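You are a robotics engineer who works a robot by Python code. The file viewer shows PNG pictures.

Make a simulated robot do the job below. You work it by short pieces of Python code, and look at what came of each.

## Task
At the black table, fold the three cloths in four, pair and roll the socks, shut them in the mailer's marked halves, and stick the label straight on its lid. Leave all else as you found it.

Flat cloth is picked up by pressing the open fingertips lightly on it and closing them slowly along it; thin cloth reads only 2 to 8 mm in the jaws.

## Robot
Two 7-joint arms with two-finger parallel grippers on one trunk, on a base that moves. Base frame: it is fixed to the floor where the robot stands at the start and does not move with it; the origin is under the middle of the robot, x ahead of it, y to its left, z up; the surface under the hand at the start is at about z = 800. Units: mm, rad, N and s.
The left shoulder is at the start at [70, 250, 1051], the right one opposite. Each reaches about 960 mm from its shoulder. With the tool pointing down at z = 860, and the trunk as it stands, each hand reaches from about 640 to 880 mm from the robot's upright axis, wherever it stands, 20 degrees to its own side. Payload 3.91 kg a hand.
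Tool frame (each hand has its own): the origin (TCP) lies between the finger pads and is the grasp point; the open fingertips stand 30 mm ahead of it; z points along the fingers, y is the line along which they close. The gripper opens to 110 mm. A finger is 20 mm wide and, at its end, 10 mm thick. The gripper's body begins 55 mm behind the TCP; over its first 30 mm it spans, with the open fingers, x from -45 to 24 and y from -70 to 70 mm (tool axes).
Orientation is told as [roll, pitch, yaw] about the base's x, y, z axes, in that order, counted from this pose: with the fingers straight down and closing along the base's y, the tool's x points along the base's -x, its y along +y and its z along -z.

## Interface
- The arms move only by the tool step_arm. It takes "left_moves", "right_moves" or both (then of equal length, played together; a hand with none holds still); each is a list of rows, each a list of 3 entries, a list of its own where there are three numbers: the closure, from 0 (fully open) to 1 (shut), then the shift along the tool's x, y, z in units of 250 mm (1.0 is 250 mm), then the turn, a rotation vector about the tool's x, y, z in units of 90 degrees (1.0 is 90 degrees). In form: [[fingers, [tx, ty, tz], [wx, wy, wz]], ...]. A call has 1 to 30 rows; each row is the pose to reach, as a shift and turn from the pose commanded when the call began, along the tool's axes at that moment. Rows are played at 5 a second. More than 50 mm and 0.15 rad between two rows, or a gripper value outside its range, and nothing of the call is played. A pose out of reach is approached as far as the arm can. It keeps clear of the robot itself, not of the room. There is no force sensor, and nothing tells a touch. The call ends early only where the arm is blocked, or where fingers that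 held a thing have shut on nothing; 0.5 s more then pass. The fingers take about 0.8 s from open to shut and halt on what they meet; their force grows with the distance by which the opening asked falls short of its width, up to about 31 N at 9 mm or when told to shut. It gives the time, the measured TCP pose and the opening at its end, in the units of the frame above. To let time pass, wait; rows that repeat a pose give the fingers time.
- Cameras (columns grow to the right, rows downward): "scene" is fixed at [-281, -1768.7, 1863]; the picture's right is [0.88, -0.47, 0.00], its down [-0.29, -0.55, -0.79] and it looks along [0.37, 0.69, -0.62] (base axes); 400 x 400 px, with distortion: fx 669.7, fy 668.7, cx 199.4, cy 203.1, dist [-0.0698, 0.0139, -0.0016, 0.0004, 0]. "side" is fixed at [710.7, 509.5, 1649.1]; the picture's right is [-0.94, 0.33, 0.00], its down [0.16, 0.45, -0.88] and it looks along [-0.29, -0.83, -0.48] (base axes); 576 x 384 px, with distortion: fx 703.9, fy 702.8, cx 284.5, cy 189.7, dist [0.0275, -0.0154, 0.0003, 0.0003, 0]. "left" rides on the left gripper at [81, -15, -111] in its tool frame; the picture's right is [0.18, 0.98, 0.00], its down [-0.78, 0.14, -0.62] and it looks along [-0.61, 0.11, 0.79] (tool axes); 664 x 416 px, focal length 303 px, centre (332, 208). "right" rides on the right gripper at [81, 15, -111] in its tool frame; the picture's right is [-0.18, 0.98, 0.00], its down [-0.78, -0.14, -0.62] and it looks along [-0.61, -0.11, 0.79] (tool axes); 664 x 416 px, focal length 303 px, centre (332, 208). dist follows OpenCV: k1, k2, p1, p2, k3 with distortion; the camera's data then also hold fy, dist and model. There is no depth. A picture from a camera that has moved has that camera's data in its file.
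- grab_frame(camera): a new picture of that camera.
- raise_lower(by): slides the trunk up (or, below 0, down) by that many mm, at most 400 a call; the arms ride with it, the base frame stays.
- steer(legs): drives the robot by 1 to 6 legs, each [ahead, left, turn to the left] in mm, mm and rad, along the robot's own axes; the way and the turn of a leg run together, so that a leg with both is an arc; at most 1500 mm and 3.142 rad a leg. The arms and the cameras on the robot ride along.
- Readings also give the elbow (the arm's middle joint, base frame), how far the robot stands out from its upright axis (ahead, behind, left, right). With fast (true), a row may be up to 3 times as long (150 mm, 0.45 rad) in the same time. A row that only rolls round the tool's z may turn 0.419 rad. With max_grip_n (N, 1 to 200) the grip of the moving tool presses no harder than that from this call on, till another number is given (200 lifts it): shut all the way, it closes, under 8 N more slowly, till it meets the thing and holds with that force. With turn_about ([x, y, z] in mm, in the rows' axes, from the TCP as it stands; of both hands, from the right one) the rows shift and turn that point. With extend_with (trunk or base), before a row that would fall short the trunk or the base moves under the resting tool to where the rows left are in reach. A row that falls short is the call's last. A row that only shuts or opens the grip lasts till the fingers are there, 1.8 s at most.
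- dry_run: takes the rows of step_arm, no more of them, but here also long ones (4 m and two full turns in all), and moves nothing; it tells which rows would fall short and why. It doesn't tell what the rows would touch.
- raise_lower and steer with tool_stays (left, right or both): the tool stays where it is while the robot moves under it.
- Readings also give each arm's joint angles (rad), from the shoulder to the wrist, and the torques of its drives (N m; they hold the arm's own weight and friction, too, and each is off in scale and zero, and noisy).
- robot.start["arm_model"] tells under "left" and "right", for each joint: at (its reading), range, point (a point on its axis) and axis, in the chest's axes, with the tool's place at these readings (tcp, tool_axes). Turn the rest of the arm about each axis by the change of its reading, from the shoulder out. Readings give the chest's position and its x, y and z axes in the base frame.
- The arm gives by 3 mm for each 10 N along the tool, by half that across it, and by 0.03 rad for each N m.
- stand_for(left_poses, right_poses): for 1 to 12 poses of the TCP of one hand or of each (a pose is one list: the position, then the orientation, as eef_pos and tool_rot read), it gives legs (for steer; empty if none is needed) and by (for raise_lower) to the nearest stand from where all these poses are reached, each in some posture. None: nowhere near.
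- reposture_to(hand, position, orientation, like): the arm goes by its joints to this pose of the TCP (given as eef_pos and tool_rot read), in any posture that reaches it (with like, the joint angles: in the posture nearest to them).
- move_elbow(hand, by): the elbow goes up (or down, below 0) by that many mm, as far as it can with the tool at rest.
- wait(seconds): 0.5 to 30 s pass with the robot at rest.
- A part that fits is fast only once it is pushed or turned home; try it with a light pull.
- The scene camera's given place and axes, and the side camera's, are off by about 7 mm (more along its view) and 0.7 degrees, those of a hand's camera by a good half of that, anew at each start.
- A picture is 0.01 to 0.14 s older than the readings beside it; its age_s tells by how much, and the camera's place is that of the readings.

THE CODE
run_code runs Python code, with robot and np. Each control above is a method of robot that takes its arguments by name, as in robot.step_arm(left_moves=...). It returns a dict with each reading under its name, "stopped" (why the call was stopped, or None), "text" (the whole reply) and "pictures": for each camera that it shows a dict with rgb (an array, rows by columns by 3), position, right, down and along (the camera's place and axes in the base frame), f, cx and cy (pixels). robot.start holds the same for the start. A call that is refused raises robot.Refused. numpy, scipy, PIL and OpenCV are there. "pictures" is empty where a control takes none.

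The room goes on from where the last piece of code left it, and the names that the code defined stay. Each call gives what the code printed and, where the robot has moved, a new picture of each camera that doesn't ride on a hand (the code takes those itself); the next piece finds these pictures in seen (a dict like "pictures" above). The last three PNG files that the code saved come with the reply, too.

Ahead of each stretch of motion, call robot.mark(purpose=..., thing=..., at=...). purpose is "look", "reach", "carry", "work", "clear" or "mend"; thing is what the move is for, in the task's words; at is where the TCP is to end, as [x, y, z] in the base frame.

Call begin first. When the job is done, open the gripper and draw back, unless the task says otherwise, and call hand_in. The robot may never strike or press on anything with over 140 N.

Request:
begin()

```text
The code runs in /workdir/runs/start0.
time: 0.0
left_eef_pos: [572.2, -91.0, 945.6]
left_tool_rot: [-0.003, -0.003, 0.007]
left_opening: 110.0
left_joint angles: [1.676, 0.089, -1.48, 1.429, 1.655, -1.677, 1.354]
left_joint torques: [35.66, 4.14, 12.6, -2.3, 0.0, 0.22, 0.13]
left_elbow: [468.0, 265.9, 1093.9]
right_eef_pos: [351.8, -462.4, 1022.2]
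right_tool_rot: [-0.003, -0.007, -0.003]
right_opening: 110.0
right_joint angles: [0.445, 2.086, -0.239, 2.206, 2.082, -1.487, 0.442]
right_joint torques: [4.51, 15.05, 7.29, -5.08, -0.1, 0.0, 0.17]
right_elbow: [4.9, -600.9, 1232.9]
trunk travel left (down, up): [-486.0, 454.0]
robot x, y, heading: [1.3, 0.3, -0.001]
stands out: [620.0, 290.0, 330.0, 690.0]
chest position: [3.2, -1.9, 1050.4]
chest axes: [[1.0, 0.0001, -0.003], [-0.0001, 1.0, 0.0019], [0.003, -0.0019, 1.0]]
at 0 s; pictures: scene, side
```

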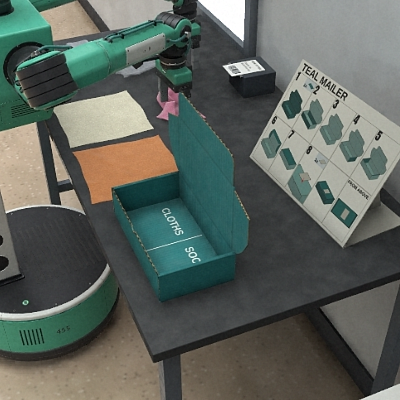

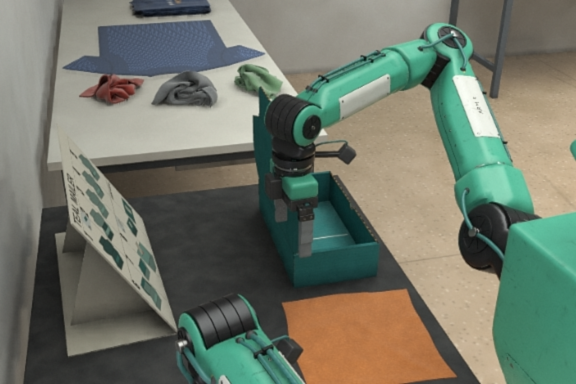

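```python
import numpy as np, cv2, json
from PIL import Image
print(robot.start.keys())
print(robot.start['text'] if 'text' in robot.start else '')
print(json.dumps(robot.start['arm_model'], default=lambda o: o.tolist() if hasattr(o,'tolist') else str(o)))
P={}
for c in ['scene','side','left','right']:
    r=robot.grab_frame(camera=c)
    print(r['text'])
    P[c]=r['pictures'][c]
    print({k:v for k,v in P[c].items() if k!='rgb'})
def save(img,name,s=1):
    im=Image.fromarray(img)
    if s!=1: im=im.resize((int(im.width*s),int(im.height*s)),Image.LANCZOS)
    im.save(name)
save(P['scene']['rgb'],'scene.png',3)
save(P['left']['rgb'],'left.png',2)
save(P['right']['rgb'],'right.png',2)
```

```text
dict_keys(['stopped', 'text', 'time', 'left_eef_pos', 'left_tool_rot', 'left_opening', 'left_joint angles', 'left_joint torques', 'left_elbow', 'right_eef_pos', 'right_tool_rot', 'right_opening', 'right_joint angles', 'right_joint torques', 'right_elbow', 'trunk travel left (down, up)', 'robot x, y, heading', 'stands out', 'chest position', 'chest axes', 'pictures', 'arm_model'])
time: 0.0
left_eef_pos: [572.2, -91.0, 945.6]
left_tool_rot: [-0.003, -0.003, 0.007]
left_opening: 110.0
left_joint angles: [1.676, 0.089, -1.48, 1.429, 1.655, -1.677, 1.354]
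left_joint torques: [35.66, 4.14, 12.6, -2.3, 0.0, 0.22, 0.13]
left_elbow: [468.0, 265.9, 1093.9]
right_eef_pos: [351.8, -462.4, 1022.2]
right_tool_rot: [-0.003, -0.007, -0.003]
right_opening: 110.0
right_joint angles: [0.445, 2.086, -0.239, 2.206, 2.082, -1.487, 0.442]
right_joint torques: [4.51, 15.05, 7.29, -5.08, -0.1, 0.0, 0.17]
right_elbow: [4.9, -600.9, 1232.9]
trunk travel left (down, up): [-486.0, 454.0]
robot x, y, heading: [1.3, 0.3, -0.001]
stands out: [620.0, 290.0, 330.0, 690.0]
chest position: [3.2, -1.9, 1050.4]
chest axes: [[1.0, 0.0001, -0.003], [-0.0001, 1.0, 0.0019], [0.003, -0.0019, 1.0]]
{"left": {"at": [1.67517, 0.08936, -1.48056, 1.42873, 1.65492, -1.67744, 1.35472], "range": [[-1.15192, 2.96706], [-0.40143, 2.56563], [-2.56563, 2.56563], [0.03491, 2.51327], [-2.86234, 2.86234], [-2.00713, 2.00713], [-3.00197, 3.00197]], "point": [[66.8, 176.4, 0.2], [66.8, 252.0, 0.1], [185.7, 262.7, 12.8], [464.5, 268.0, 44.7], [509.8, 157.8, 60.1], [564.6, -86.0, 89.1], [565.2, -86.4, 34.1]], "axis": [[0.0, -1.0, 0.0019], [-0.1071, 0.0019, 0.9942], [-0.9903, -0.0895, -0.1065], [0.1146, -0.0917, -0.9892], [-0.2182, 0.9691, -0.1151], [-0.9754, -0.2205, -0.0076], [-0.0094, 0.0067, 0.9999]], "slides": [false, false, false, false, false, false, false], "tcp": [566.4, -87.3, -100.9], "tool_axes": [[-0.9999, -0.0063, -0.0093], [-0.0062, 1.0, -0.0068], [0.0094, -0.0067, -0.9999]]}, "right": {"at": [0.44471, 2.08497, -0.23981, 2.20627, 2.08148, -1.48632, 0.44157], "range": [[-1.15192, 2.96706], [-0.40143, 2.56563], [-2.56563, 2.56563], [0.03491, 2.51327], [-2.86234, 2.86234], [-2.00713, 2.00713], [-3.00197, 3.00197]], "point": [[66.8, -172.4, 0.9], [66.8, -248.0, 1.0], [41.3, -352.4, 54.4], [1.0, -598.3, 183.7], [116.0, -563.6, 184.7], [343.2, -457.3, 165.7], [343.9, -457.6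, 110.7]], "axis": [[0.0, -1.0, 0.0019], [-0.9015, -0.0008, -0.4329], [-0.2129, -0.8698, 0.445], [-0.1521, 0.4794, 0.8643], [0.9031, 0.4227, -0.0755], [0.4246, -0.9053, 0.0113], [0.0128, -0.0065, -0.9999]], "slides": [false, false, false, false, false, false, false], "tcp": [345.6, -458.5, -24.3], "tool_axes": [[-0.9999, 0.0029, -0.0128], [0.003, 1.0, -0.0065], [0.0128, -0.0065, -0.9999]]}}
taken
{'position': array([ -281. , -1768.7,  1863. ]), 'right': array([ 0.8837, -0.4681,  0.    ]), 'down': array([-0.2896, -0.5467, -0.7856]), 'along': array([ 0.3677,  0.6942, -0.6187]), 'f': 669.7, 'cx': 199.4, 'cy': 203.1, 'fy': 668.7, 'dist': array([-0.0698,  0.0139, -0.0016,  0.0004,  0.    ]), 'model': 'radial', 'age_s': 0.028}
taken
{'position': array([ 710.7,  509.5, 1649.1]), 'right': array([-0.9442,  0.3293,  0.    ]), 'down': array([ 0.158 ,  0.4531, -0.8773]), 'along': array([-0.2889, -0.8284, -0.4799]), 'f': 703.9, 'cx': 284.5, 'cy': 189.7, 'fy': 702.8, 'dist': array([ 0.0275, -0.0154,  0.0003,  0.0003,  0.    ]), 'model': 'radial', 'age_s': 0.036}
taken
{'position': array([ 491.5, -105.5, 1056.2]), 'right': array([-0.1851,  0.9827, -0.0034]), 'down': array([0.7729, 0.1478, 0.6171]), 'along': array([ 0.6069,  0.1116, -0.7869]), 'f': 303.0, 'cx': 332.0, 'cy': 208.0, 'age_s': 0.036}
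taken
{'position': array([ 270.3, -447.5, 1132.6]), 'right': array([ 0.1805,  0.9836, -0.0016]), 'down': array([ 0.7715, -0.1406,  0.6206]), 'along': array([ 0.6101, -0.1132, -0.7842]), 'f': 303.0, 'cx': 332.0, 'cy': 208.0, 'age_s': 0.043}
at 0 s; pictures: scene.png, left.png, right.png
```

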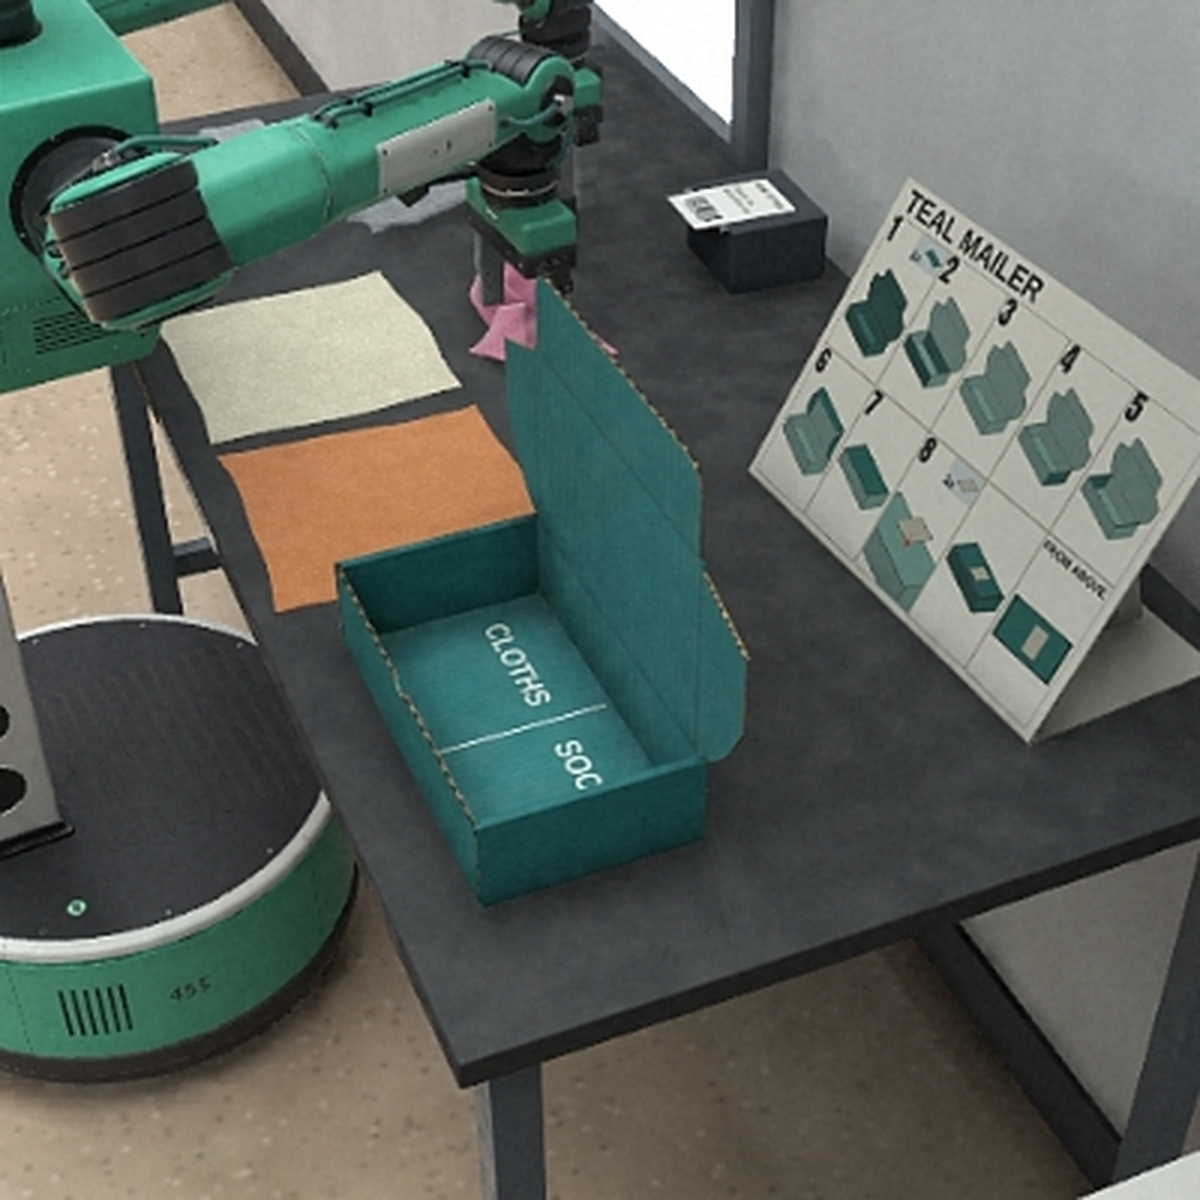

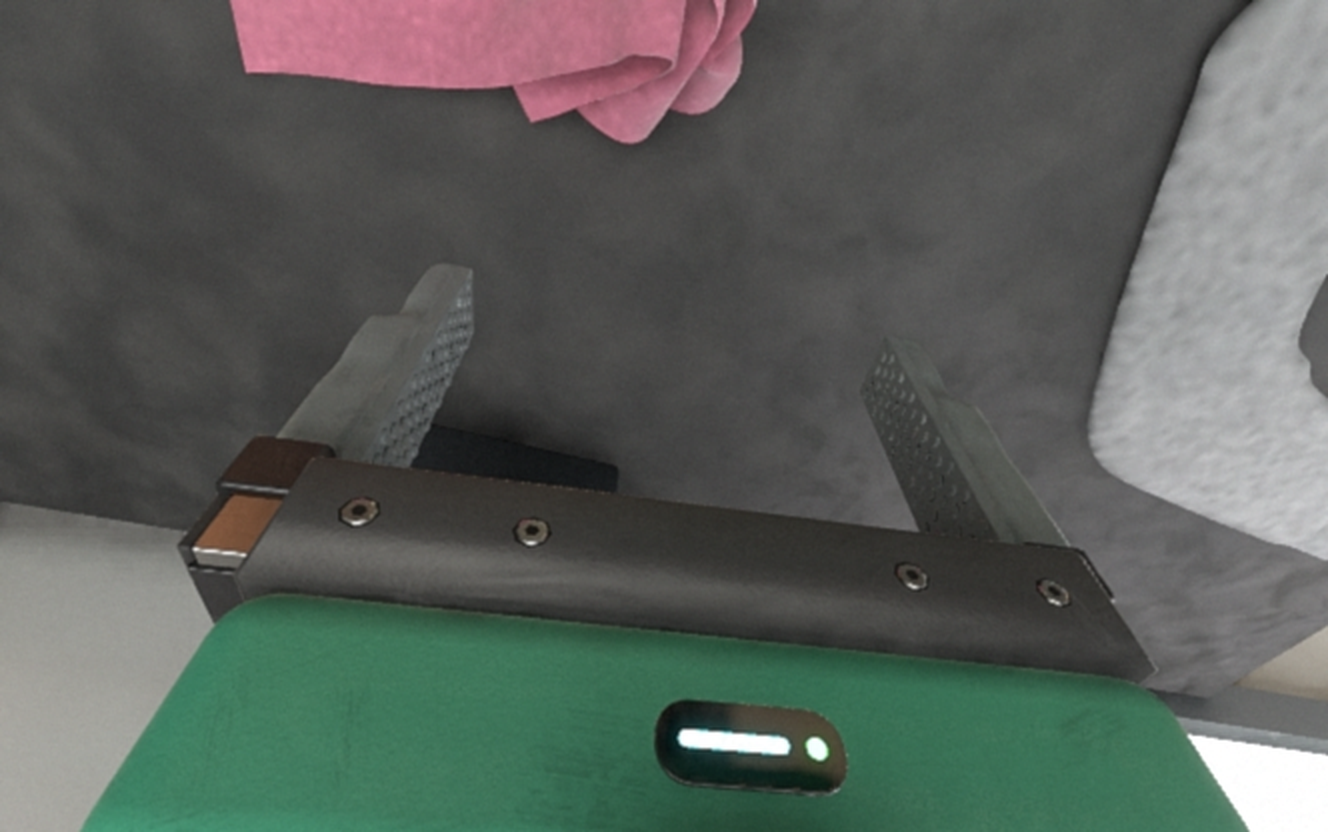

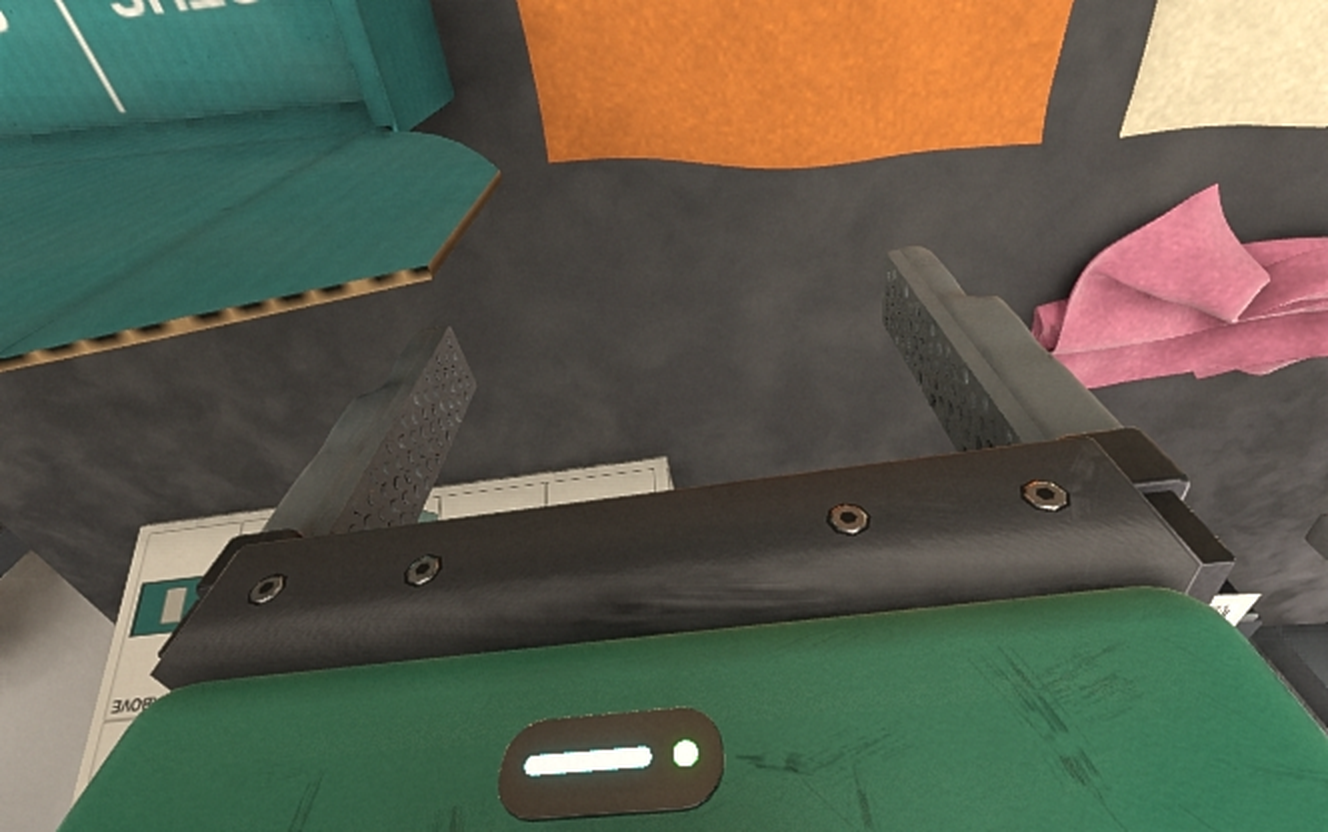

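```python
def avg(cam,n=8):
    ims=[robot.grab_frame(camera=cam)['pictures'][cam] for _ in range(n)]
    p=dict(ims[-1]); p['rgb']=np.mean([i['rgb'].astype(float) for i in ims],0).round().astype(np.uint8); return p
S0=avg('scene'); D0=avg('side')
def crop(img,x0,y0,x1,y1,s,name):
    im=Image.fromarray(img[y0:y1,x0:x1]).resize((int((x1-x0)*s),int((y1-y0)*s)),Image.BICUBIC); im.save(name)
# rectify board
src=np.float32([[910/3,178/3],[1250/3,415/3],[1030/3,742/3],[750/3,470/3]])
dst=np.float32([[0,0],[1500,0],[1500,1000],[0,1000]])
H=cv2.getPerspectiveTransform(src,dst)
save(cv2.warpPerspective(S0['rgb'],H,(1500,1000),flags=cv2.INTER_CUBIC),'board.png')
save(D0['rgb'],'side.png',2.5)
crop(S0['rgb'],30,0,290,170,5,'sc.png')
```

```text
at 0 s; pictures: board.png, side.png, sc.png
```

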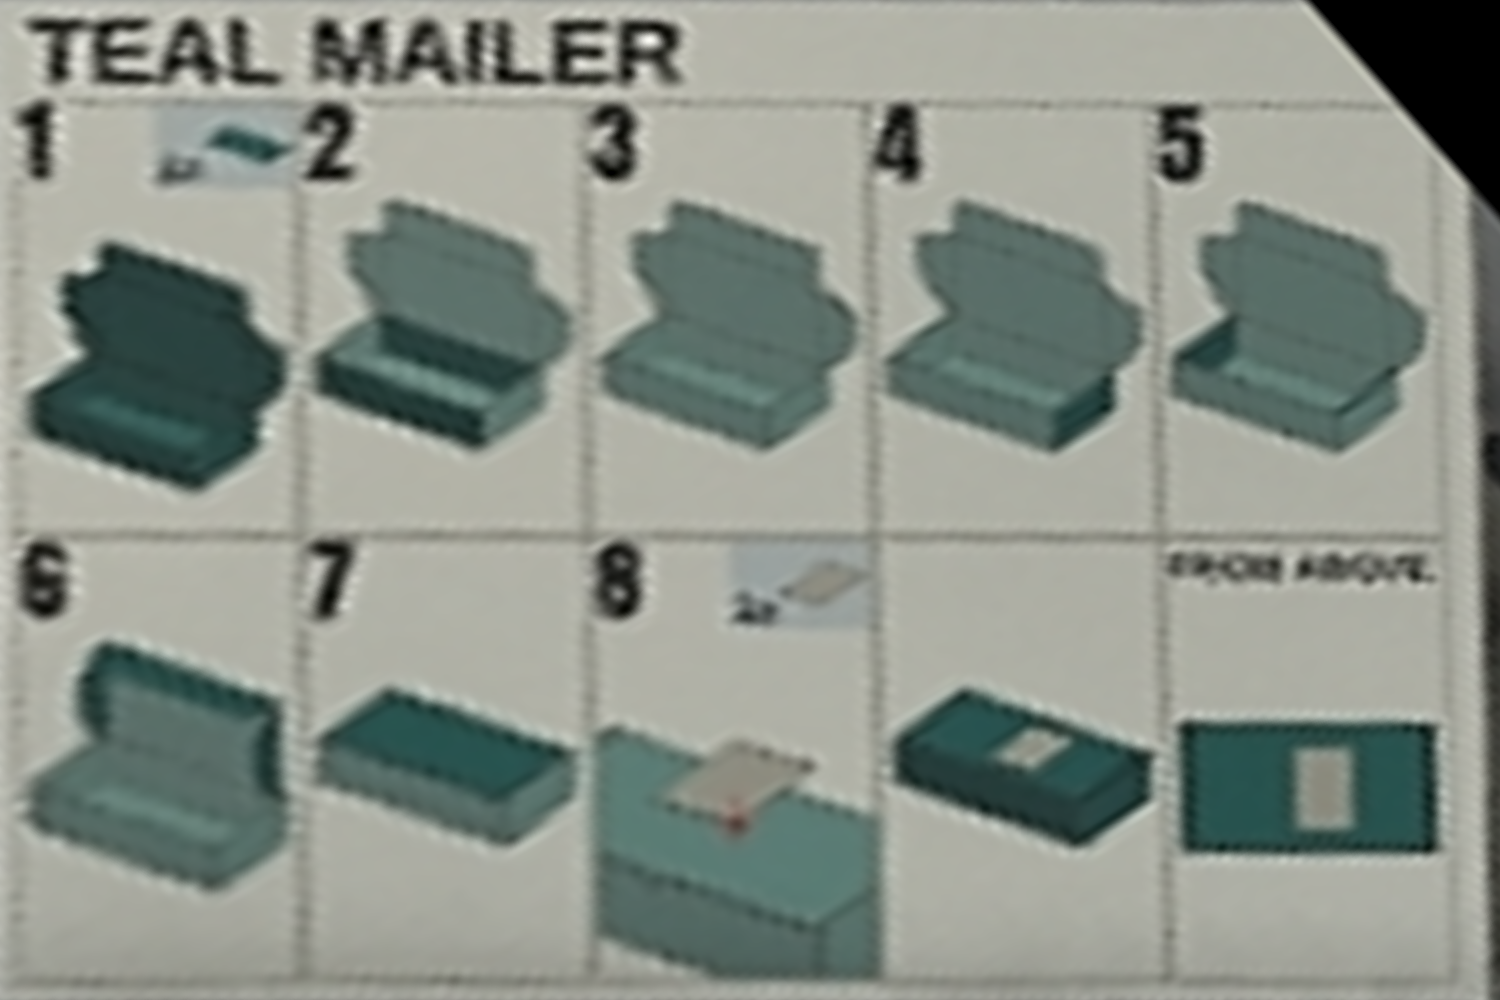

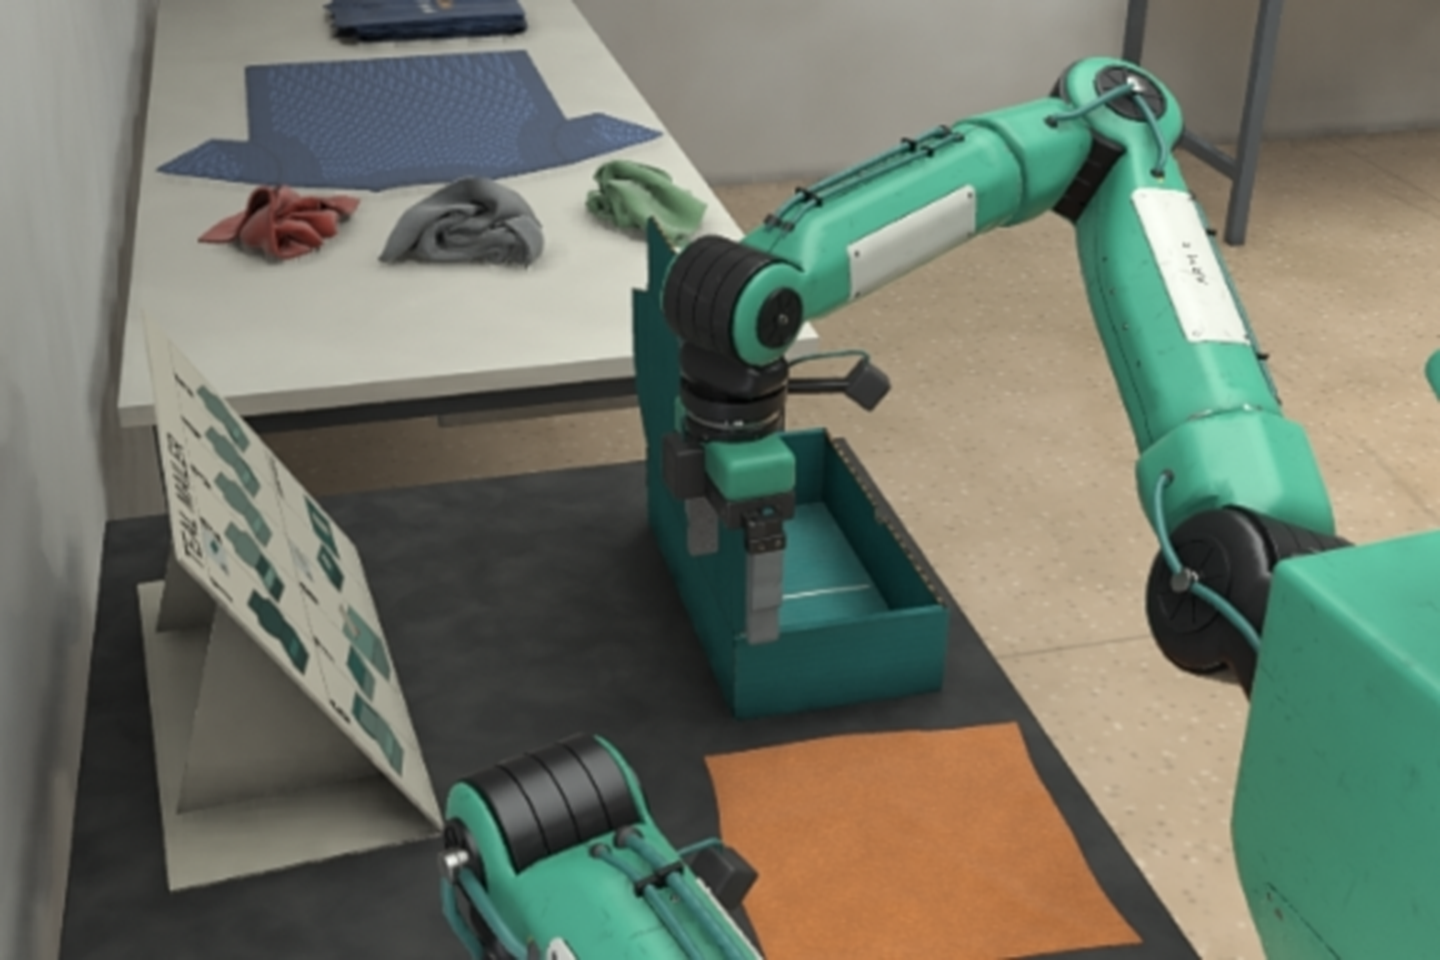

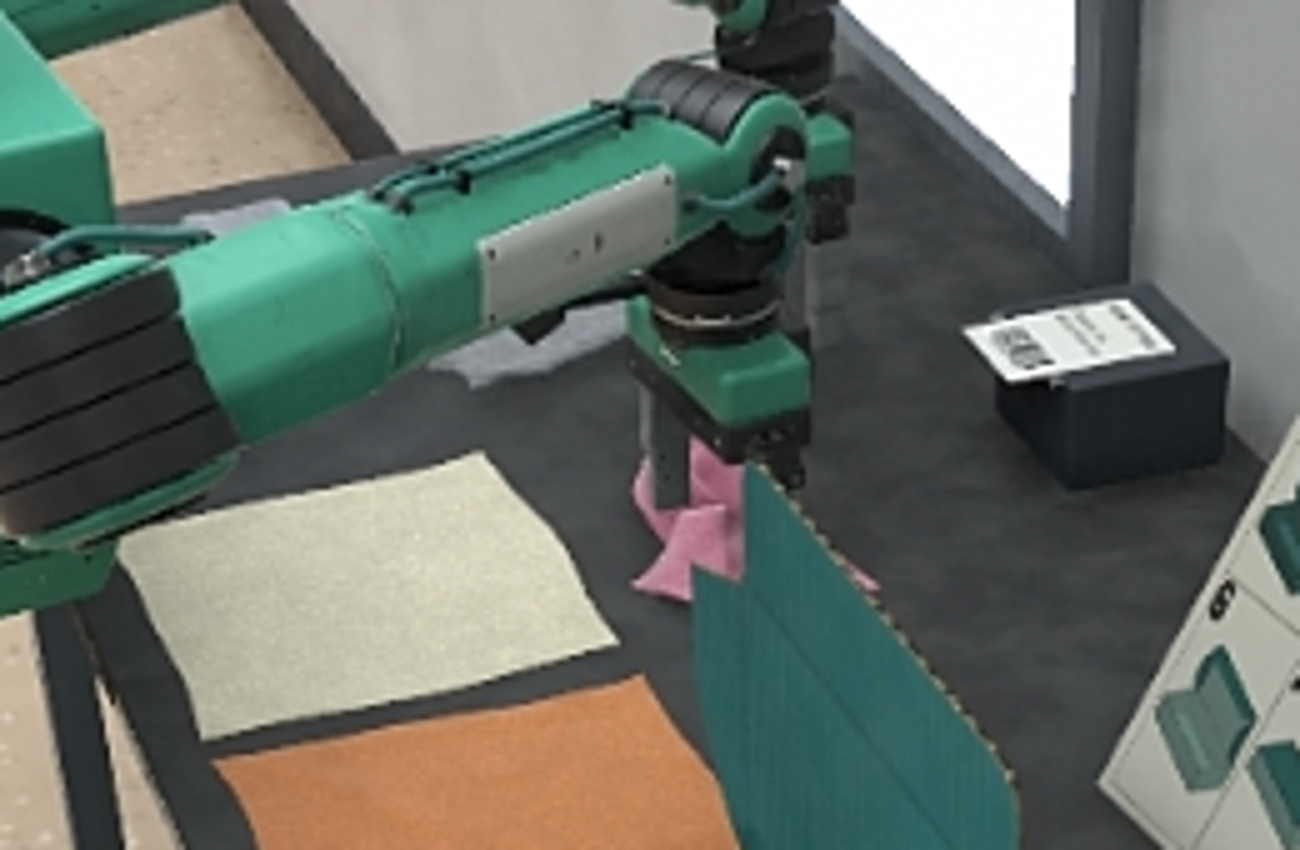

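```python
from scipy.spatial.transform import Rotation as Rot
def proj(p,X):
    X=np.asarray(X,float); d=X-p['position']
    x=d@p['right']; y=d@p['down']; z=d@p['along']
    x=x/z; y=y/z
    if 'dist' in p:
        k1,k2,p1,p2,k3=p['dist']; r2=x*x+y*y; r2c=np.minimum(r2,1.0)
        s=1+k1*r2c+k2*r2c*r2c+k3*r2c**3
        x,y=x*s+2*p1*x*y+p2*(r2+2*x*x), y*s+p1*(r2+2*y*y)+2*p2*x*y
    u=p['f']*x+p['cx']; v=p.get('fy',p['f'])*y+p['cy']
    u=np.where(z>0,u,-1e4)
    return np.stack([u,v],-1)
def ray(p,u,v):
    x=(u-p['cx'])/p['f']; y=(v-p['cy'])/p.get('fy',p['f'])
    if 'dist' in p:
        K=np.array([[p['f'],0,p['cx']],[0,p['fy'],p['cy']],[0,0,1]])
        x,y=cv2.undistortPoints(np.array([[[u,v]]],float),K,p['dist'])[0,0]
    d=p['along']+x*p['right']+y*p['down']; return d/np.linalg.norm(d)
def onz(p,u,v,z=800):
    d=ray(p,u,v); return p['position']+d*(z-p['position'][2])/d[2]
def tri(*obs):
    A=np.zeros((3,3)); b=np.zeros(3)
    for p,u,v in obs:
        d=ray(p,u,v); M=np.eye(3)-np.outer(d,d); A+=M; b+=M@p['position']
    X=np.linalg.solve(A,b)
    return X.round(1),[round(float(np.linalg.norm(np.cross(X-p['position'],ray(p,u,v)))),1) for p,u,v in obs]
def ortho(p,xr,yr,z=800,s=1.0,grid=50,name=None):
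    # picture: up = +x, left = +y
    xs=np.arange(xr[1],xr[0],-1/s); ys=np.arange(yr[1],yr[0],-1/s)
    X,Y=np.meshgrid(xs,ys,indexing='ij')
    uv=proj(p,np.stack([X,Y,np.full_like(X,z)],-1)).astype(np.float32)
    im=cv2.remap(p['rgb'],uv[...,0],uv[...,1],cv2.INTER_CUBIC)
    if grid:
        ov=im.copy()
        for x in range(int(np.ceil(xr[0]/grid))*grid,int(xr[1])+1,grid):
            r=int(round((xr[1]-x)*s)); cv2.line(ov,(0,r),(im.shape[1],r),(255,255,0),1)
        for y in range(int(np.ceil(yr[0]/grid))*grid,int(yr[1])+1,grid):
            c=int(round((yr[1]-y)*s)); cv2.line(ov,(c,0),(c,im.shape[0]),(255,255,0),1)
        im=cv2.addWeighted(ov,0.3,im,0.7,0)
        for x in range(int(np.ceil(xr[0]/grid))*grid,int(xr[1])+1,grid):
            r=int(round((xr[1]-x)*s)); cv2.putText(im,str(x),(2,r-2),0,0.45,(255,255,0),1,cv2.LINE_AA)
        for y in range(int(np.ceil(yr[0]/grid))*grid,int(yr[1])+1,grid):
            c=int(round((yr[1]-y)*s)); cv2.putText(im,str(y),(c+2,12),0,0.4,(0,255,255),1,cv2.LINE_AA)
    if name: Image.fromarray(im).save(name)
    return im
ortho(S0,(0,950),(-1200,600),s=0.9,grid=100,name='o1.png')
ortho(D0,(0,950),(-1200,600),s=0.9,grid=100,name='o2.png')
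a=ortho(P['left'],(0,950),(-1200,600),s=0.9,grid=100);b=ortho(P['right'],(0,950),(-1200,600),s=0.9,grid=100)
save(np.vstack([a,b]),'o3.png')
```

```text
at 0 s; pictures: o1.png, o2.png, o3.png
```

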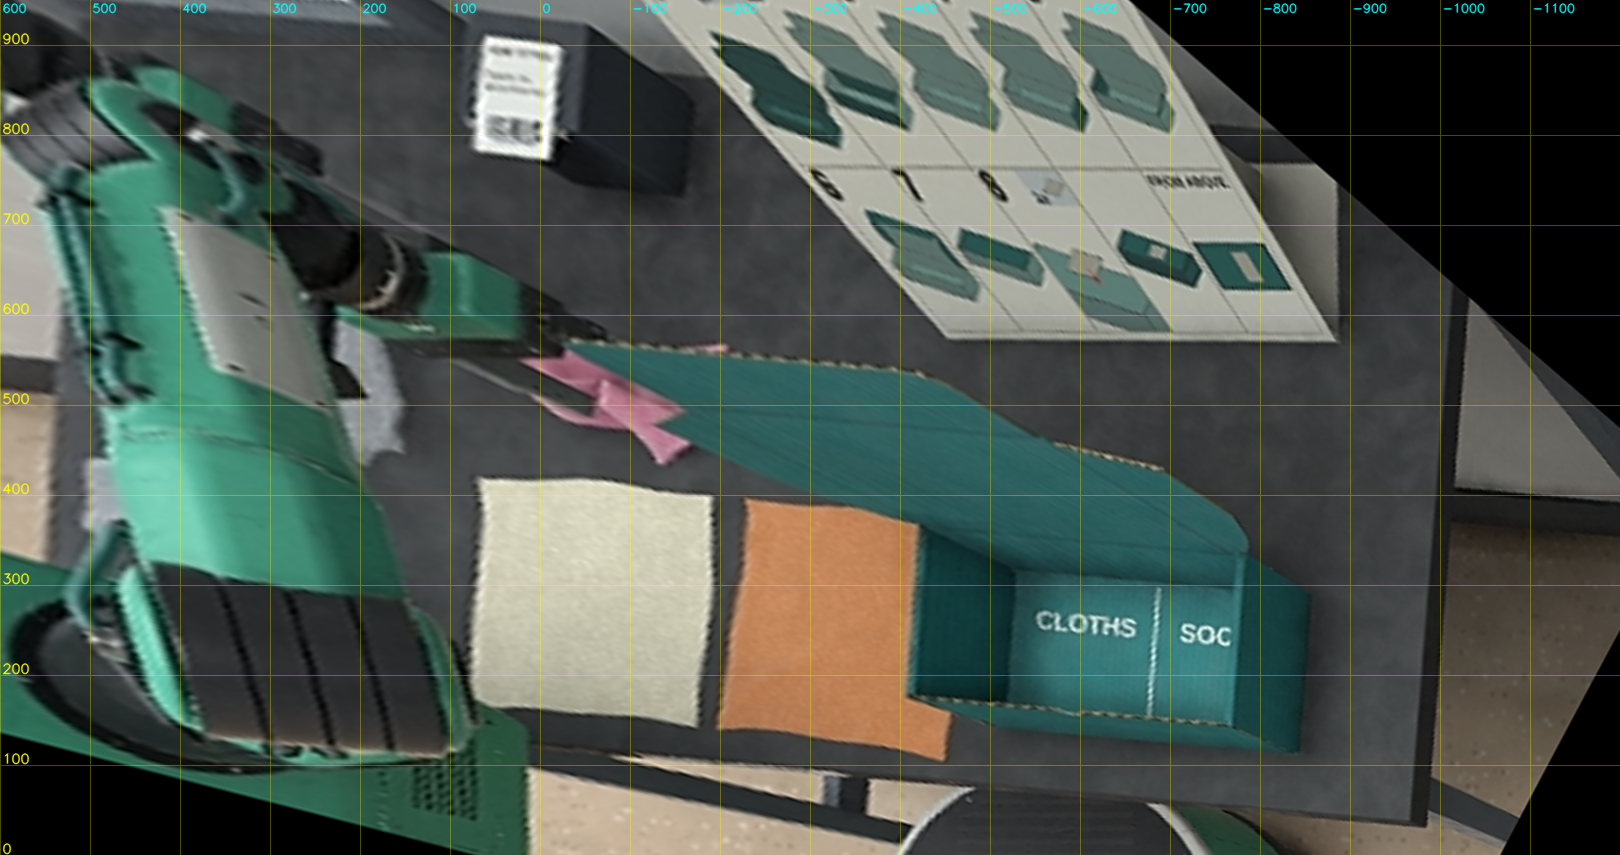

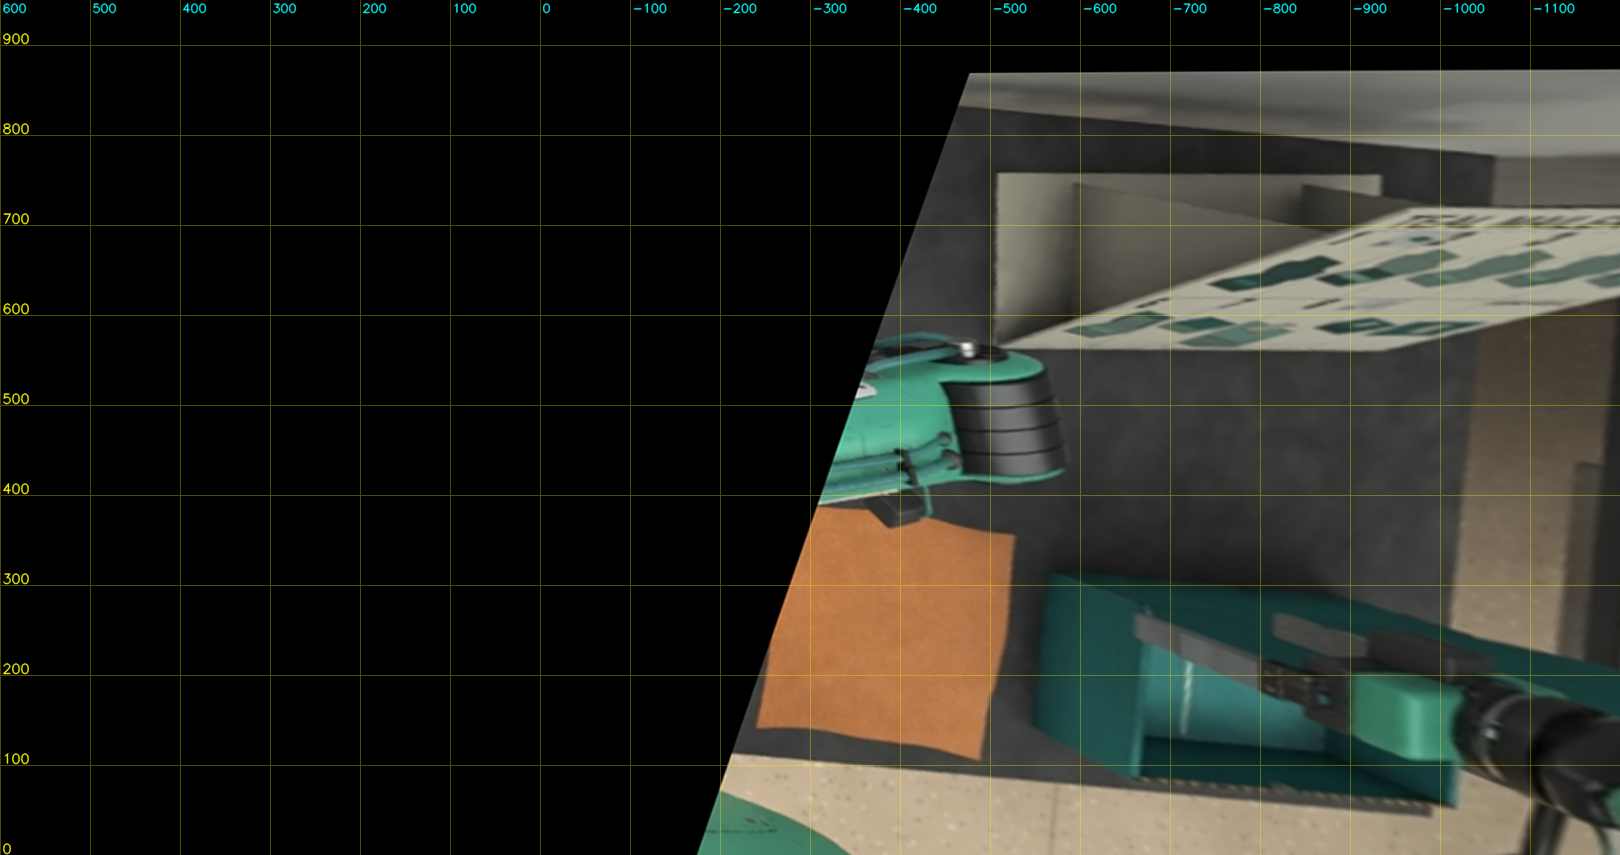

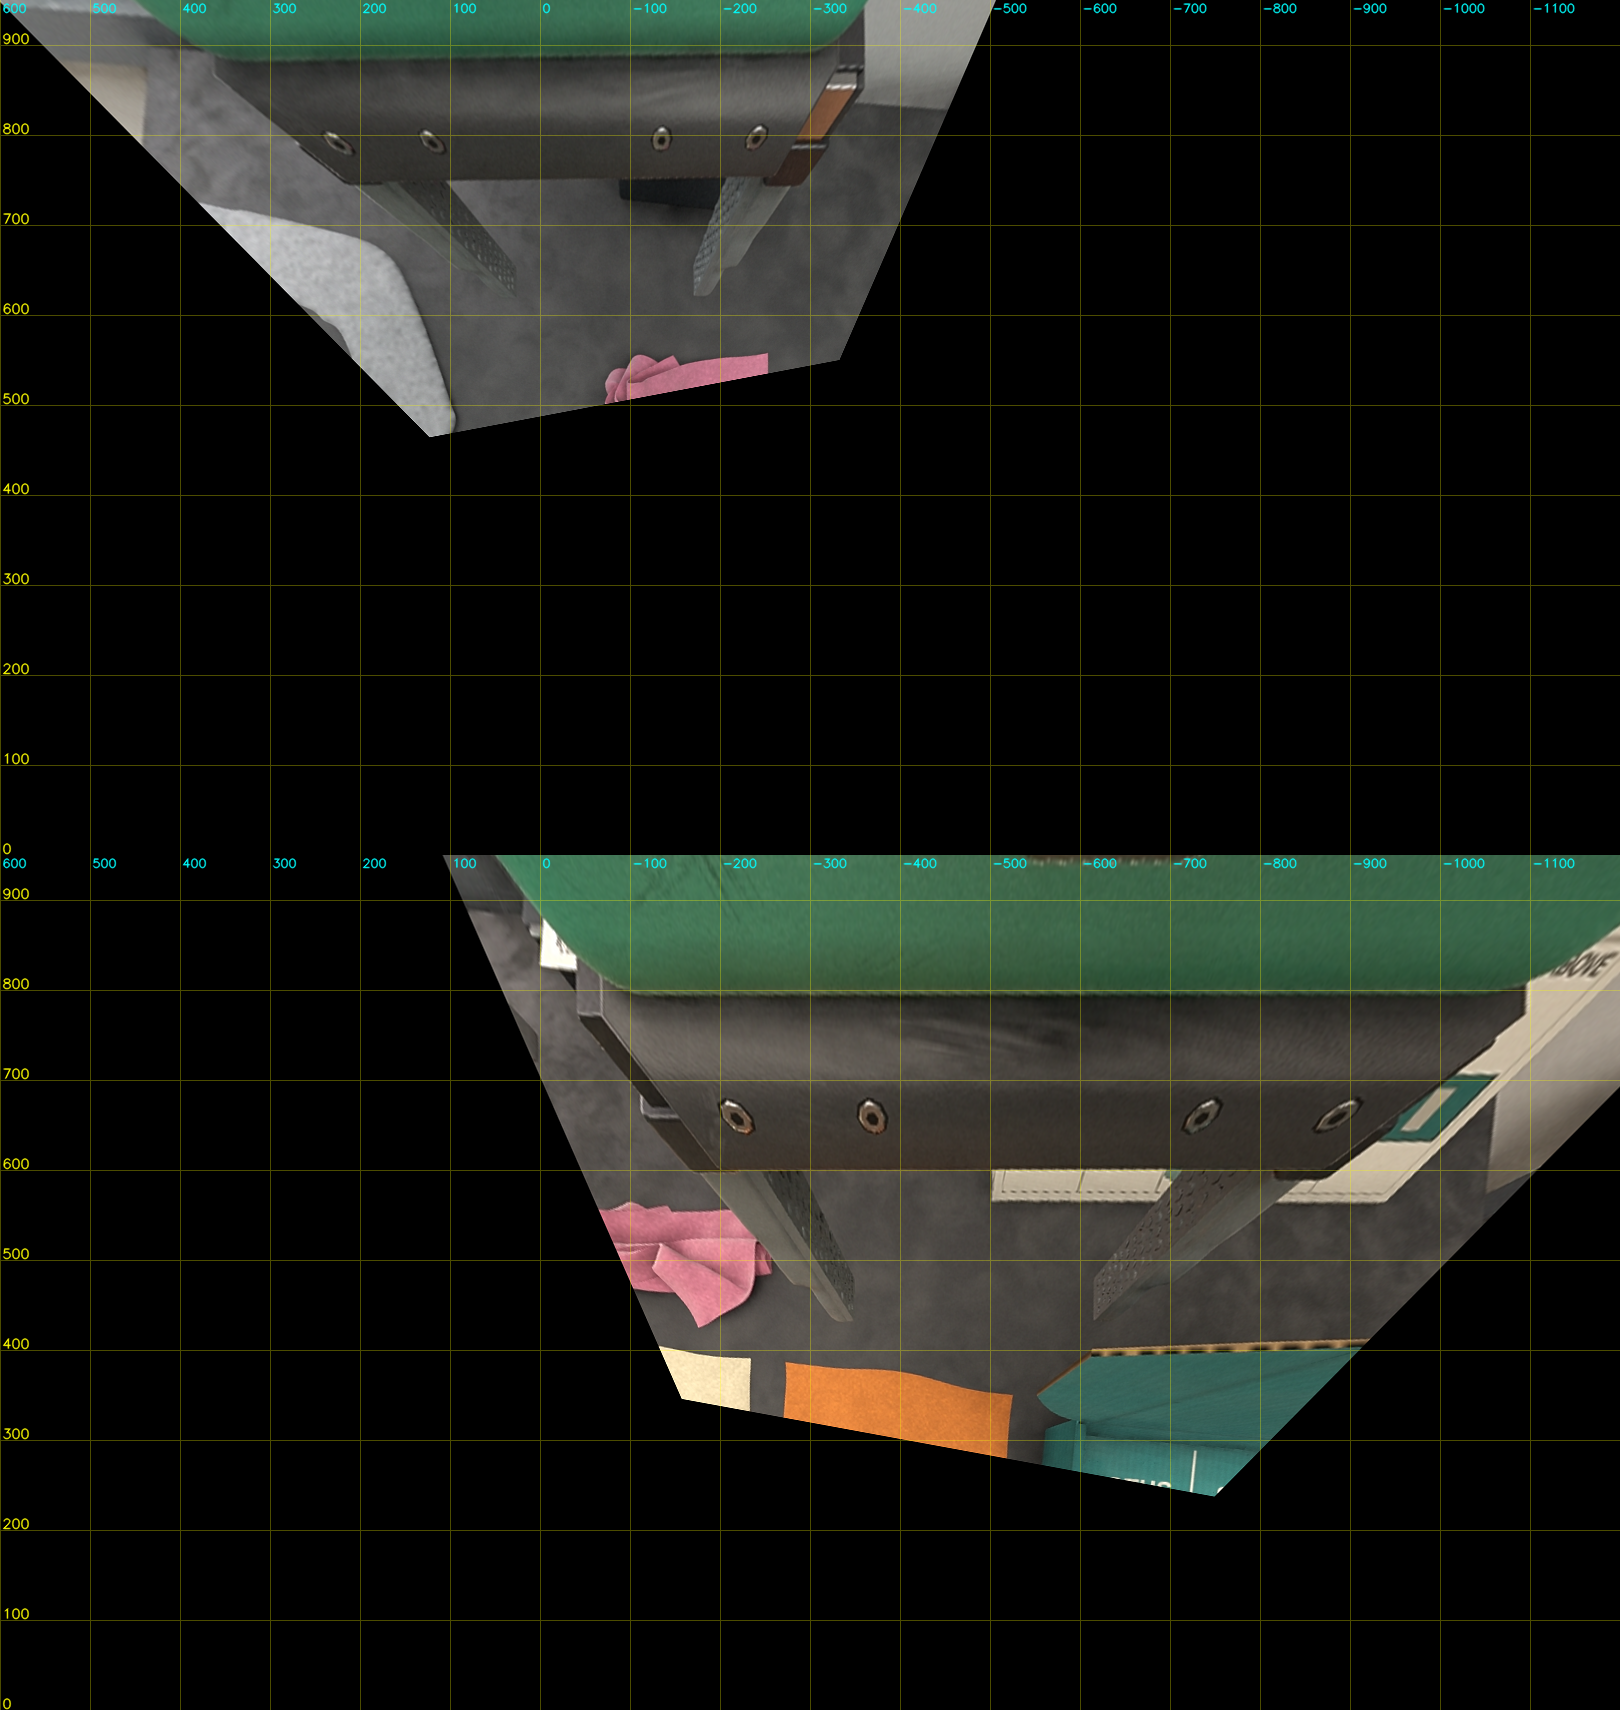

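```python
AM=robot.start['arm_model']
R0=np.array([[-1,0,0],[0,1,0],[0,0,-1.]])
def rpy2R(r): return Rot.from_euler('xyz',r).as_matrix()@R0
def R2rpy(R): return Rot.from_matrix(R@R0.T).as_euler('xyz')
def fk(hand,q,full=False):
    m=AM[hand]; R=np.eye(3); t=np.zeros(3); pts=[]; axs=[]
    for i in range(7):
        p=R@np.array(m['point'][i])+t; a=R@np.array(m['axis'][i]); a=a/np.linalg.norm(a)
        pts.append(p); axs.append(a)
        Ri=Rot.from_rotvec(a*(q[i]-m['at'][i])).as_matrix()
        R=Ri@R; t=Ri@(t-p)+p
    tcp=R@np.array(m['tcp'])+t; Rt=R@np.array(m['tool_axes']).T
    if full: return tcp,Rt,np.array(pts),np.array(axs)
    return tcp,Rt
st=robot.start
for h in ['left','right']:
    p,R=fk(h,st[h+'_joint angles']); C=np.array(st['chest axes']).T
    print(h,C@p+st['chest position'],R2rpy(C@R),st[h+'_eef_pos'])
    p,R,pts,axs=fk(h,[0]*7,True); print(pts.round(0),axs.round(2),p.round(0),R.round(2))
for pose in ([260,-400,830,0,0,0],[500,-400,830,0,0,0],[400,-200,830,0,0,0],[260,-200,830,0,0,0],[200,-650,900,0,0,0]):
    r=robot.stand_for(right_poses=[pose]); print(pose,r['text'])
```

```text
left [569.16759944 -89.32012941 948.24183731] [-0.00579444 -0.00726375  0.00495844] [572.2, -91.0, 945.6]
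[[  67.  176.    0.]
 [  67.  252.    0.]
 [  67.  252. -120.]
 [  88.  251. -400.]
 [  68.  251. -518.]
 [  69.  250. -770.]
 [  69.  250. -825.]] [[ 0. -1.  0.]
 [ 1.  0.  0.]
 [-0.  0.  1.]
 [ 0. -1.  0.]
 [-0.  0.  1.]
 [ 0. -1.  0.]
 [-0.  0.  1.]] [  69.  250. -960.] [[-1. -0.  0.]
 [-0.  1. -0.]
 [-0. -0. -1.]]
right [ 348.6824267  -460.40904836 1024.74949136] [-0.0054649  -0.01009835 -0.0036141 ] [351.8, -462.4, 1022.2]
[[  67. -172.    1.]
 [  67. -248.    1.]
 [  67. -248. -119.]
 [  88. -249. -399.]
 [  68. -249. -517.]
 [  69. -249. -769.]
 [  69. -250. -824.]] [[ 0. -1.  0.]
 [-1.  0. -0.]
 [ 0. -0. -1.]
 [-0. -1.  0.]
 [ 0. -0. -1.]
 [-0. -1.  0.]
 [ 0. -0. -1.]] [  70. -250. -959.] [[-1.  0.  0.]
 [ 0.  1. -0.]
 [-0. -0. -1.]]
[260, -400, 830, 0, 0, 0] legs: [[-75.0, 0.0, 0.0]]
by: 0.0
[500, -400, 830, 0, 0, 0] legs: []
by: 0.0
[400, -200, 830, 0, 0, 0] legs: []
by: 0.0
[260, -200, 830, 0, 0, 0] legs: []
by: 200.0
[200, -650, 900, 0, 0, 0] legs: []
by: 0.0
at 0 s; pictures: scene, side
```

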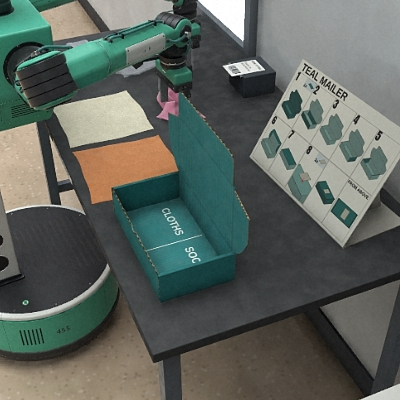

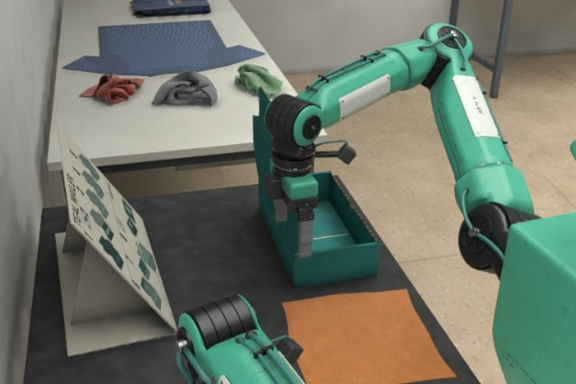

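```python
def Rz(a): return Rot.from_euler('z',a,degrees=True).as_matrix()
def Rx(a): return Rot.from_euler('x',a,degrees=True).as_matrix()
def Ry(a): return Rot.from_euler('y',a,degrees=True).as_matrix()
def down(yaw): return Rz(yaw)@R0
def ik(hand,p,R,q0,iters=150,wnull=0.3):
    rng=np.array(AM[hand]['range']); mid=rng.mean(1); half=(rng[:,1]-rng[:,0])/2
    q=np.array(q0,float)
    for it in range(iters):
        t,Rt,pts,axs=fk(hand,q,True)
        e=np.r_[(p-t)/300,Rot.from_matrix(R@Rt.T).as_rotvec()]
        J=np.vstack([np.cross(axs,t-pts).T/300,axs.T])
        Jp=J.T@np.linalg.inv(J@J.T+1e-3*np.eye(6))
        n=np.linalg.norm(e)
        if n>0.4: e=e*0.4/n
        g=-((q-mid)/half)**5*wnull*(1 if it<iters-15 else 0)
        q=np.clip(q+Jp@e+(np.eye(7)-Jp@J)@g,rng[:,0],rng[:,1])
    t,Rt,pts,axs=fk(hand,q,True)
    err=np.linalg.norm(p-t)+300*np.linalg.norm(Rot.from_matrix(R@Rt.T).as_rotvec())
    marg=np.minimum(q-rng[:,0],rng[:,1]-q)
    return q,err,marg,pts
def ikw(hand,p,R,stand,q0=None,**k):
    # stand: x,y,heading(deg),chest z
    C=Rz(stand[2]); o=np.array([stand[0]+2,stand[1]-2,stand[3]])
    if q0 is None: q0=[0.8,0.9,-0.8,1.6,1.2,-1.2,0.3]
    q,err,marg,pts=ik(hand,C.T@(np.array(p,float)-o),C.T@R,q0,**k)
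    return q,err,marg,pts@C.T+o
tests=[('left',[170,5,830],-95),('left',[400,15,830],-95),('right',[160,-210,830],85),('right',[385,-210,830],85),
       ('left',[150,-260,830],-95),('left',[380,-290,830],-95),('right',[125,-480,830],85),('right',[350,-490,830],85),
       ('right',[225,-590,835],-5),('right',[215,-740,1020],-5),('left',[380,0,830],-185),('right',[290,0,830],-5)]
for stand in [(-300,-250,0,1250),(-300,-250,0,1350),(-220,-250,0,1350)]:
    print(stand)
    for h,p,y in tests:
        q,err,m,pts=ikw(h,p,down(y),stand,iters=60)
        print(' ',h,p,y,q.round(2),round(err,1),m.min().round(2),pts[3].round(0))
r=robot.dry_run(right_moves=[[0,[0,0,-0.4],[0,0,0]],[0,[0,0.4,-0.4],[0,0,0]]]); print(r)
```

```text
(-300, -250, 0, 1250)
  left [170, 5, 830] -95 [ 0.94  0.93 -1.43  1.96  1.08 -1.37 -0.61] 0.0 0.55 [ -25.  310. 1102.]
  left [400, 15, 830] -95 [ 1.13  0.56 -1.39  1.13  1.25 -1.36 -1.09] 0.0 0.65 [  87.  194. 1103.]
  right [160, -210, 830] 85 [ 1.14  0.23 -1.69  1.7   1.12 -1.42  0.04] 0.0 0.59 [ 126. -573. 1084.]
  right [385, -210, 830] 85 [ 1.16 -0.01 -1.46  0.84  1.19 -1.38 -0.61] 0.0 0.39 [ 137. -475. 1096.]
  left [150, -260, 830] -95 [ 1.13  0.31 -1.69  1.78  1.1  -1.42 -0.13] 0.0 0.59 [ 118.  104. 1084.]
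  left [380, -290, 830] -95 [ 1.16  0.   -1.47  0.88  1.2  -1.39 -0.77] 0.0 0.4 [ 137.  -20. 1095.]
  right [125, -480, 830] 85 [ 0.9   0.93 -1.46  2.08  1.01 -1.39 -0.3 ] 0.0 0.43 [ -29. -809. 1096.]
  right [350, -490, 830] 85 [ 1.1   0.63 -1.43  1.35  1.23 -1.36 -0.75] 0.0 0.65 [  70. -718. 1104.]
  right [225, -590, 835] -5 [ 0.9   1.   -1.3   1.78  1.17 -1.35  0.86] 0.0 0.66 [ -46. -827. 1113.]
  right [215, -740, 1020] -5 [ 1.19  1.34 -1.24  1.81  1.48 -1.56  0.54] 0.0 0.45 [-126. -885. 1217.]
  left [380, 0, 830] -185 [ 1.2   0.59 -1.57  1.23  1.34 -1.29 -2.56] 0.0 0.44 [  90.  205. 1128.]
  right [290, 0, 830] -5 [ 1.12 -0.4  -1.48  0.5   1.12 -1.37  1.1 ] 88.0 0.0 [  95. -326. 1097.]
(-300, -250, 0, 1350)
  left [170, 5, 830] -95 [ 0.71  0.84 -1.35  1.77  0.93 -1.27 -0.69] 0.0 0.73 [ -43.  284. 1139.]
  left [400, 15, 830] -95 [ 0.96  0.43 -1.27  0.89  1.12 -1.25 -1.21] 0.0 0.75 [  78.  150. 1144.]
  right [160, -210, 830] 85 [ 0.88  0.2  -1.59  1.51  0.9  -1.39 -0.11] 0.0 0.6 [  74. -562. 1099.]
  right [385, -210, 830] 85 [ 1.02 -0.17 -1.34  0.48  1.03 -1.24 -0.8 ] 0.0 0.23 [ 105. -414. 1151.]
  left [150, -260, 830] -95 [ 0.87  0.28 -1.59  1.59  0.88 -1.39 -0.28] 0.0 0.62 [  67.   92. 1099.]
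  left [380, -290, 830] -95 [ 1.01 -0.14 -1.36  0.54  1.04 -1.25 -0.95] 0.0 0.26 [ 106.  -76. 1147.]
  right [125, -480, 830] 85 [ 0.66  0.84 -1.37  1.88  0.85 -1.3  -0.4 ] 0.0 0.63 [ -54. -785. 1132.]
  right [350, -490, 830] 85 [ 0.92  0.52 -1.32  1.15  1.09 -1.27 -0.85] 0.0 0.74 [  56. -682. 1140.]
  right [225, -590, 835] -5 [ 0.69  0.89 -1.2   1.59  1.03 -1.25  0.78] 0.0 0.76 [ -54. -799. 1151.]
  right [215, -740, 1020] -5 [ 0.91  1.28 -1.14  1.75  1.36 -1.4   0.53] 0.0 0.61 [-122. -878. 1277.]
  left [380, 0, 830] -185 [ 1.06  0.48 -1.55  1.    1.29 -1.16 -2.65] 0.0 0.35 [  87.  167. 1174.]
  right [290, 0, 830] -5 [ 1.04 -0.4  -1.21  0.03  0.87 -1.09  0.78] 282.1 0.0 [  84. -327. 1175.]
(-220, -250, 0, 1350)
  left [170, 5, 830] -95 [ 0.58  0.93 -1.33  1.97  0.81 -1.28 -0.58] 0.0 0.55 [  -7.  308. 1138.]
  left [400, 15, 830] -95 [ 0.89  0.62 -1.32  1.28  1.09 -1.26 -0.99] 0.0 0.75 [ 114.  216. 1142.]
  right [160, -210, 830] 85 [ 0.82  0.24 -1.65  1.7   0.81 -1.44  0.06] 0.0 0.57 [ 137. -574. 1083.]
  right [385, -210, 830] 85 [ 0.96  0.05 -1.46  1.01  1.01 -1.32 -0.48] 0.0 0.45 [ 178. -500. 1123.]
  left [150, -260, 830] -95 [ 0.8   0.32 -1.65  1.78  0.79 -1.44 -0.11] 0.0 0.57 [ 127.  105. 1082.]
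  left [380, -290, 830] -95 [ 0.96  0.06 -1.47  1.03  1.01 -1.32 -0.64] 0.0 0.46 [ 178.    3. 1122.]
  right [125, -480, 830] 85 [ 0.51  0.91 -1.36  2.06  0.71 -1.32 -0.29] 0.0 0.45 [ -18. -804. 1127.]
  right [350, -490, 830] 85 [ 0.84  0.67 -1.35  1.46  1.03 -1.27 -0.67] 0.0 0.73 [  96. -733. 1138.]
  right [225, -590, 835] -5 [ 0.54  1.01 -1.17  1.82  0.94 -1.23  0.9 ] 0.0 0.7 [ -25. -828. 1160.]
  right [215, -740, 1020] -5 [ 0.59  1.46 -0.92  1.97  1.36 -1.32  0.59] 0.0 0.54 [-107. -896. 1308.]
  left [380, 0, 830] -185 [ 1.02  0.65 -1.59  1.36  1.19 -1.15 -2.44] 0.0 0.56 [ 131.  225. 1177.]
  right [290, 0, 830] -5 [ 0.89 -0.4  -1.48  0.64  0.89 -1.31  1.22] 36.6 0.0 [ 131. -326. 1126.]
{'stopped': None, 'text': 'every row is in reach', 'every row is in reach': '', 'pictures': {}}
at 0 s; pictures: scene, side
```

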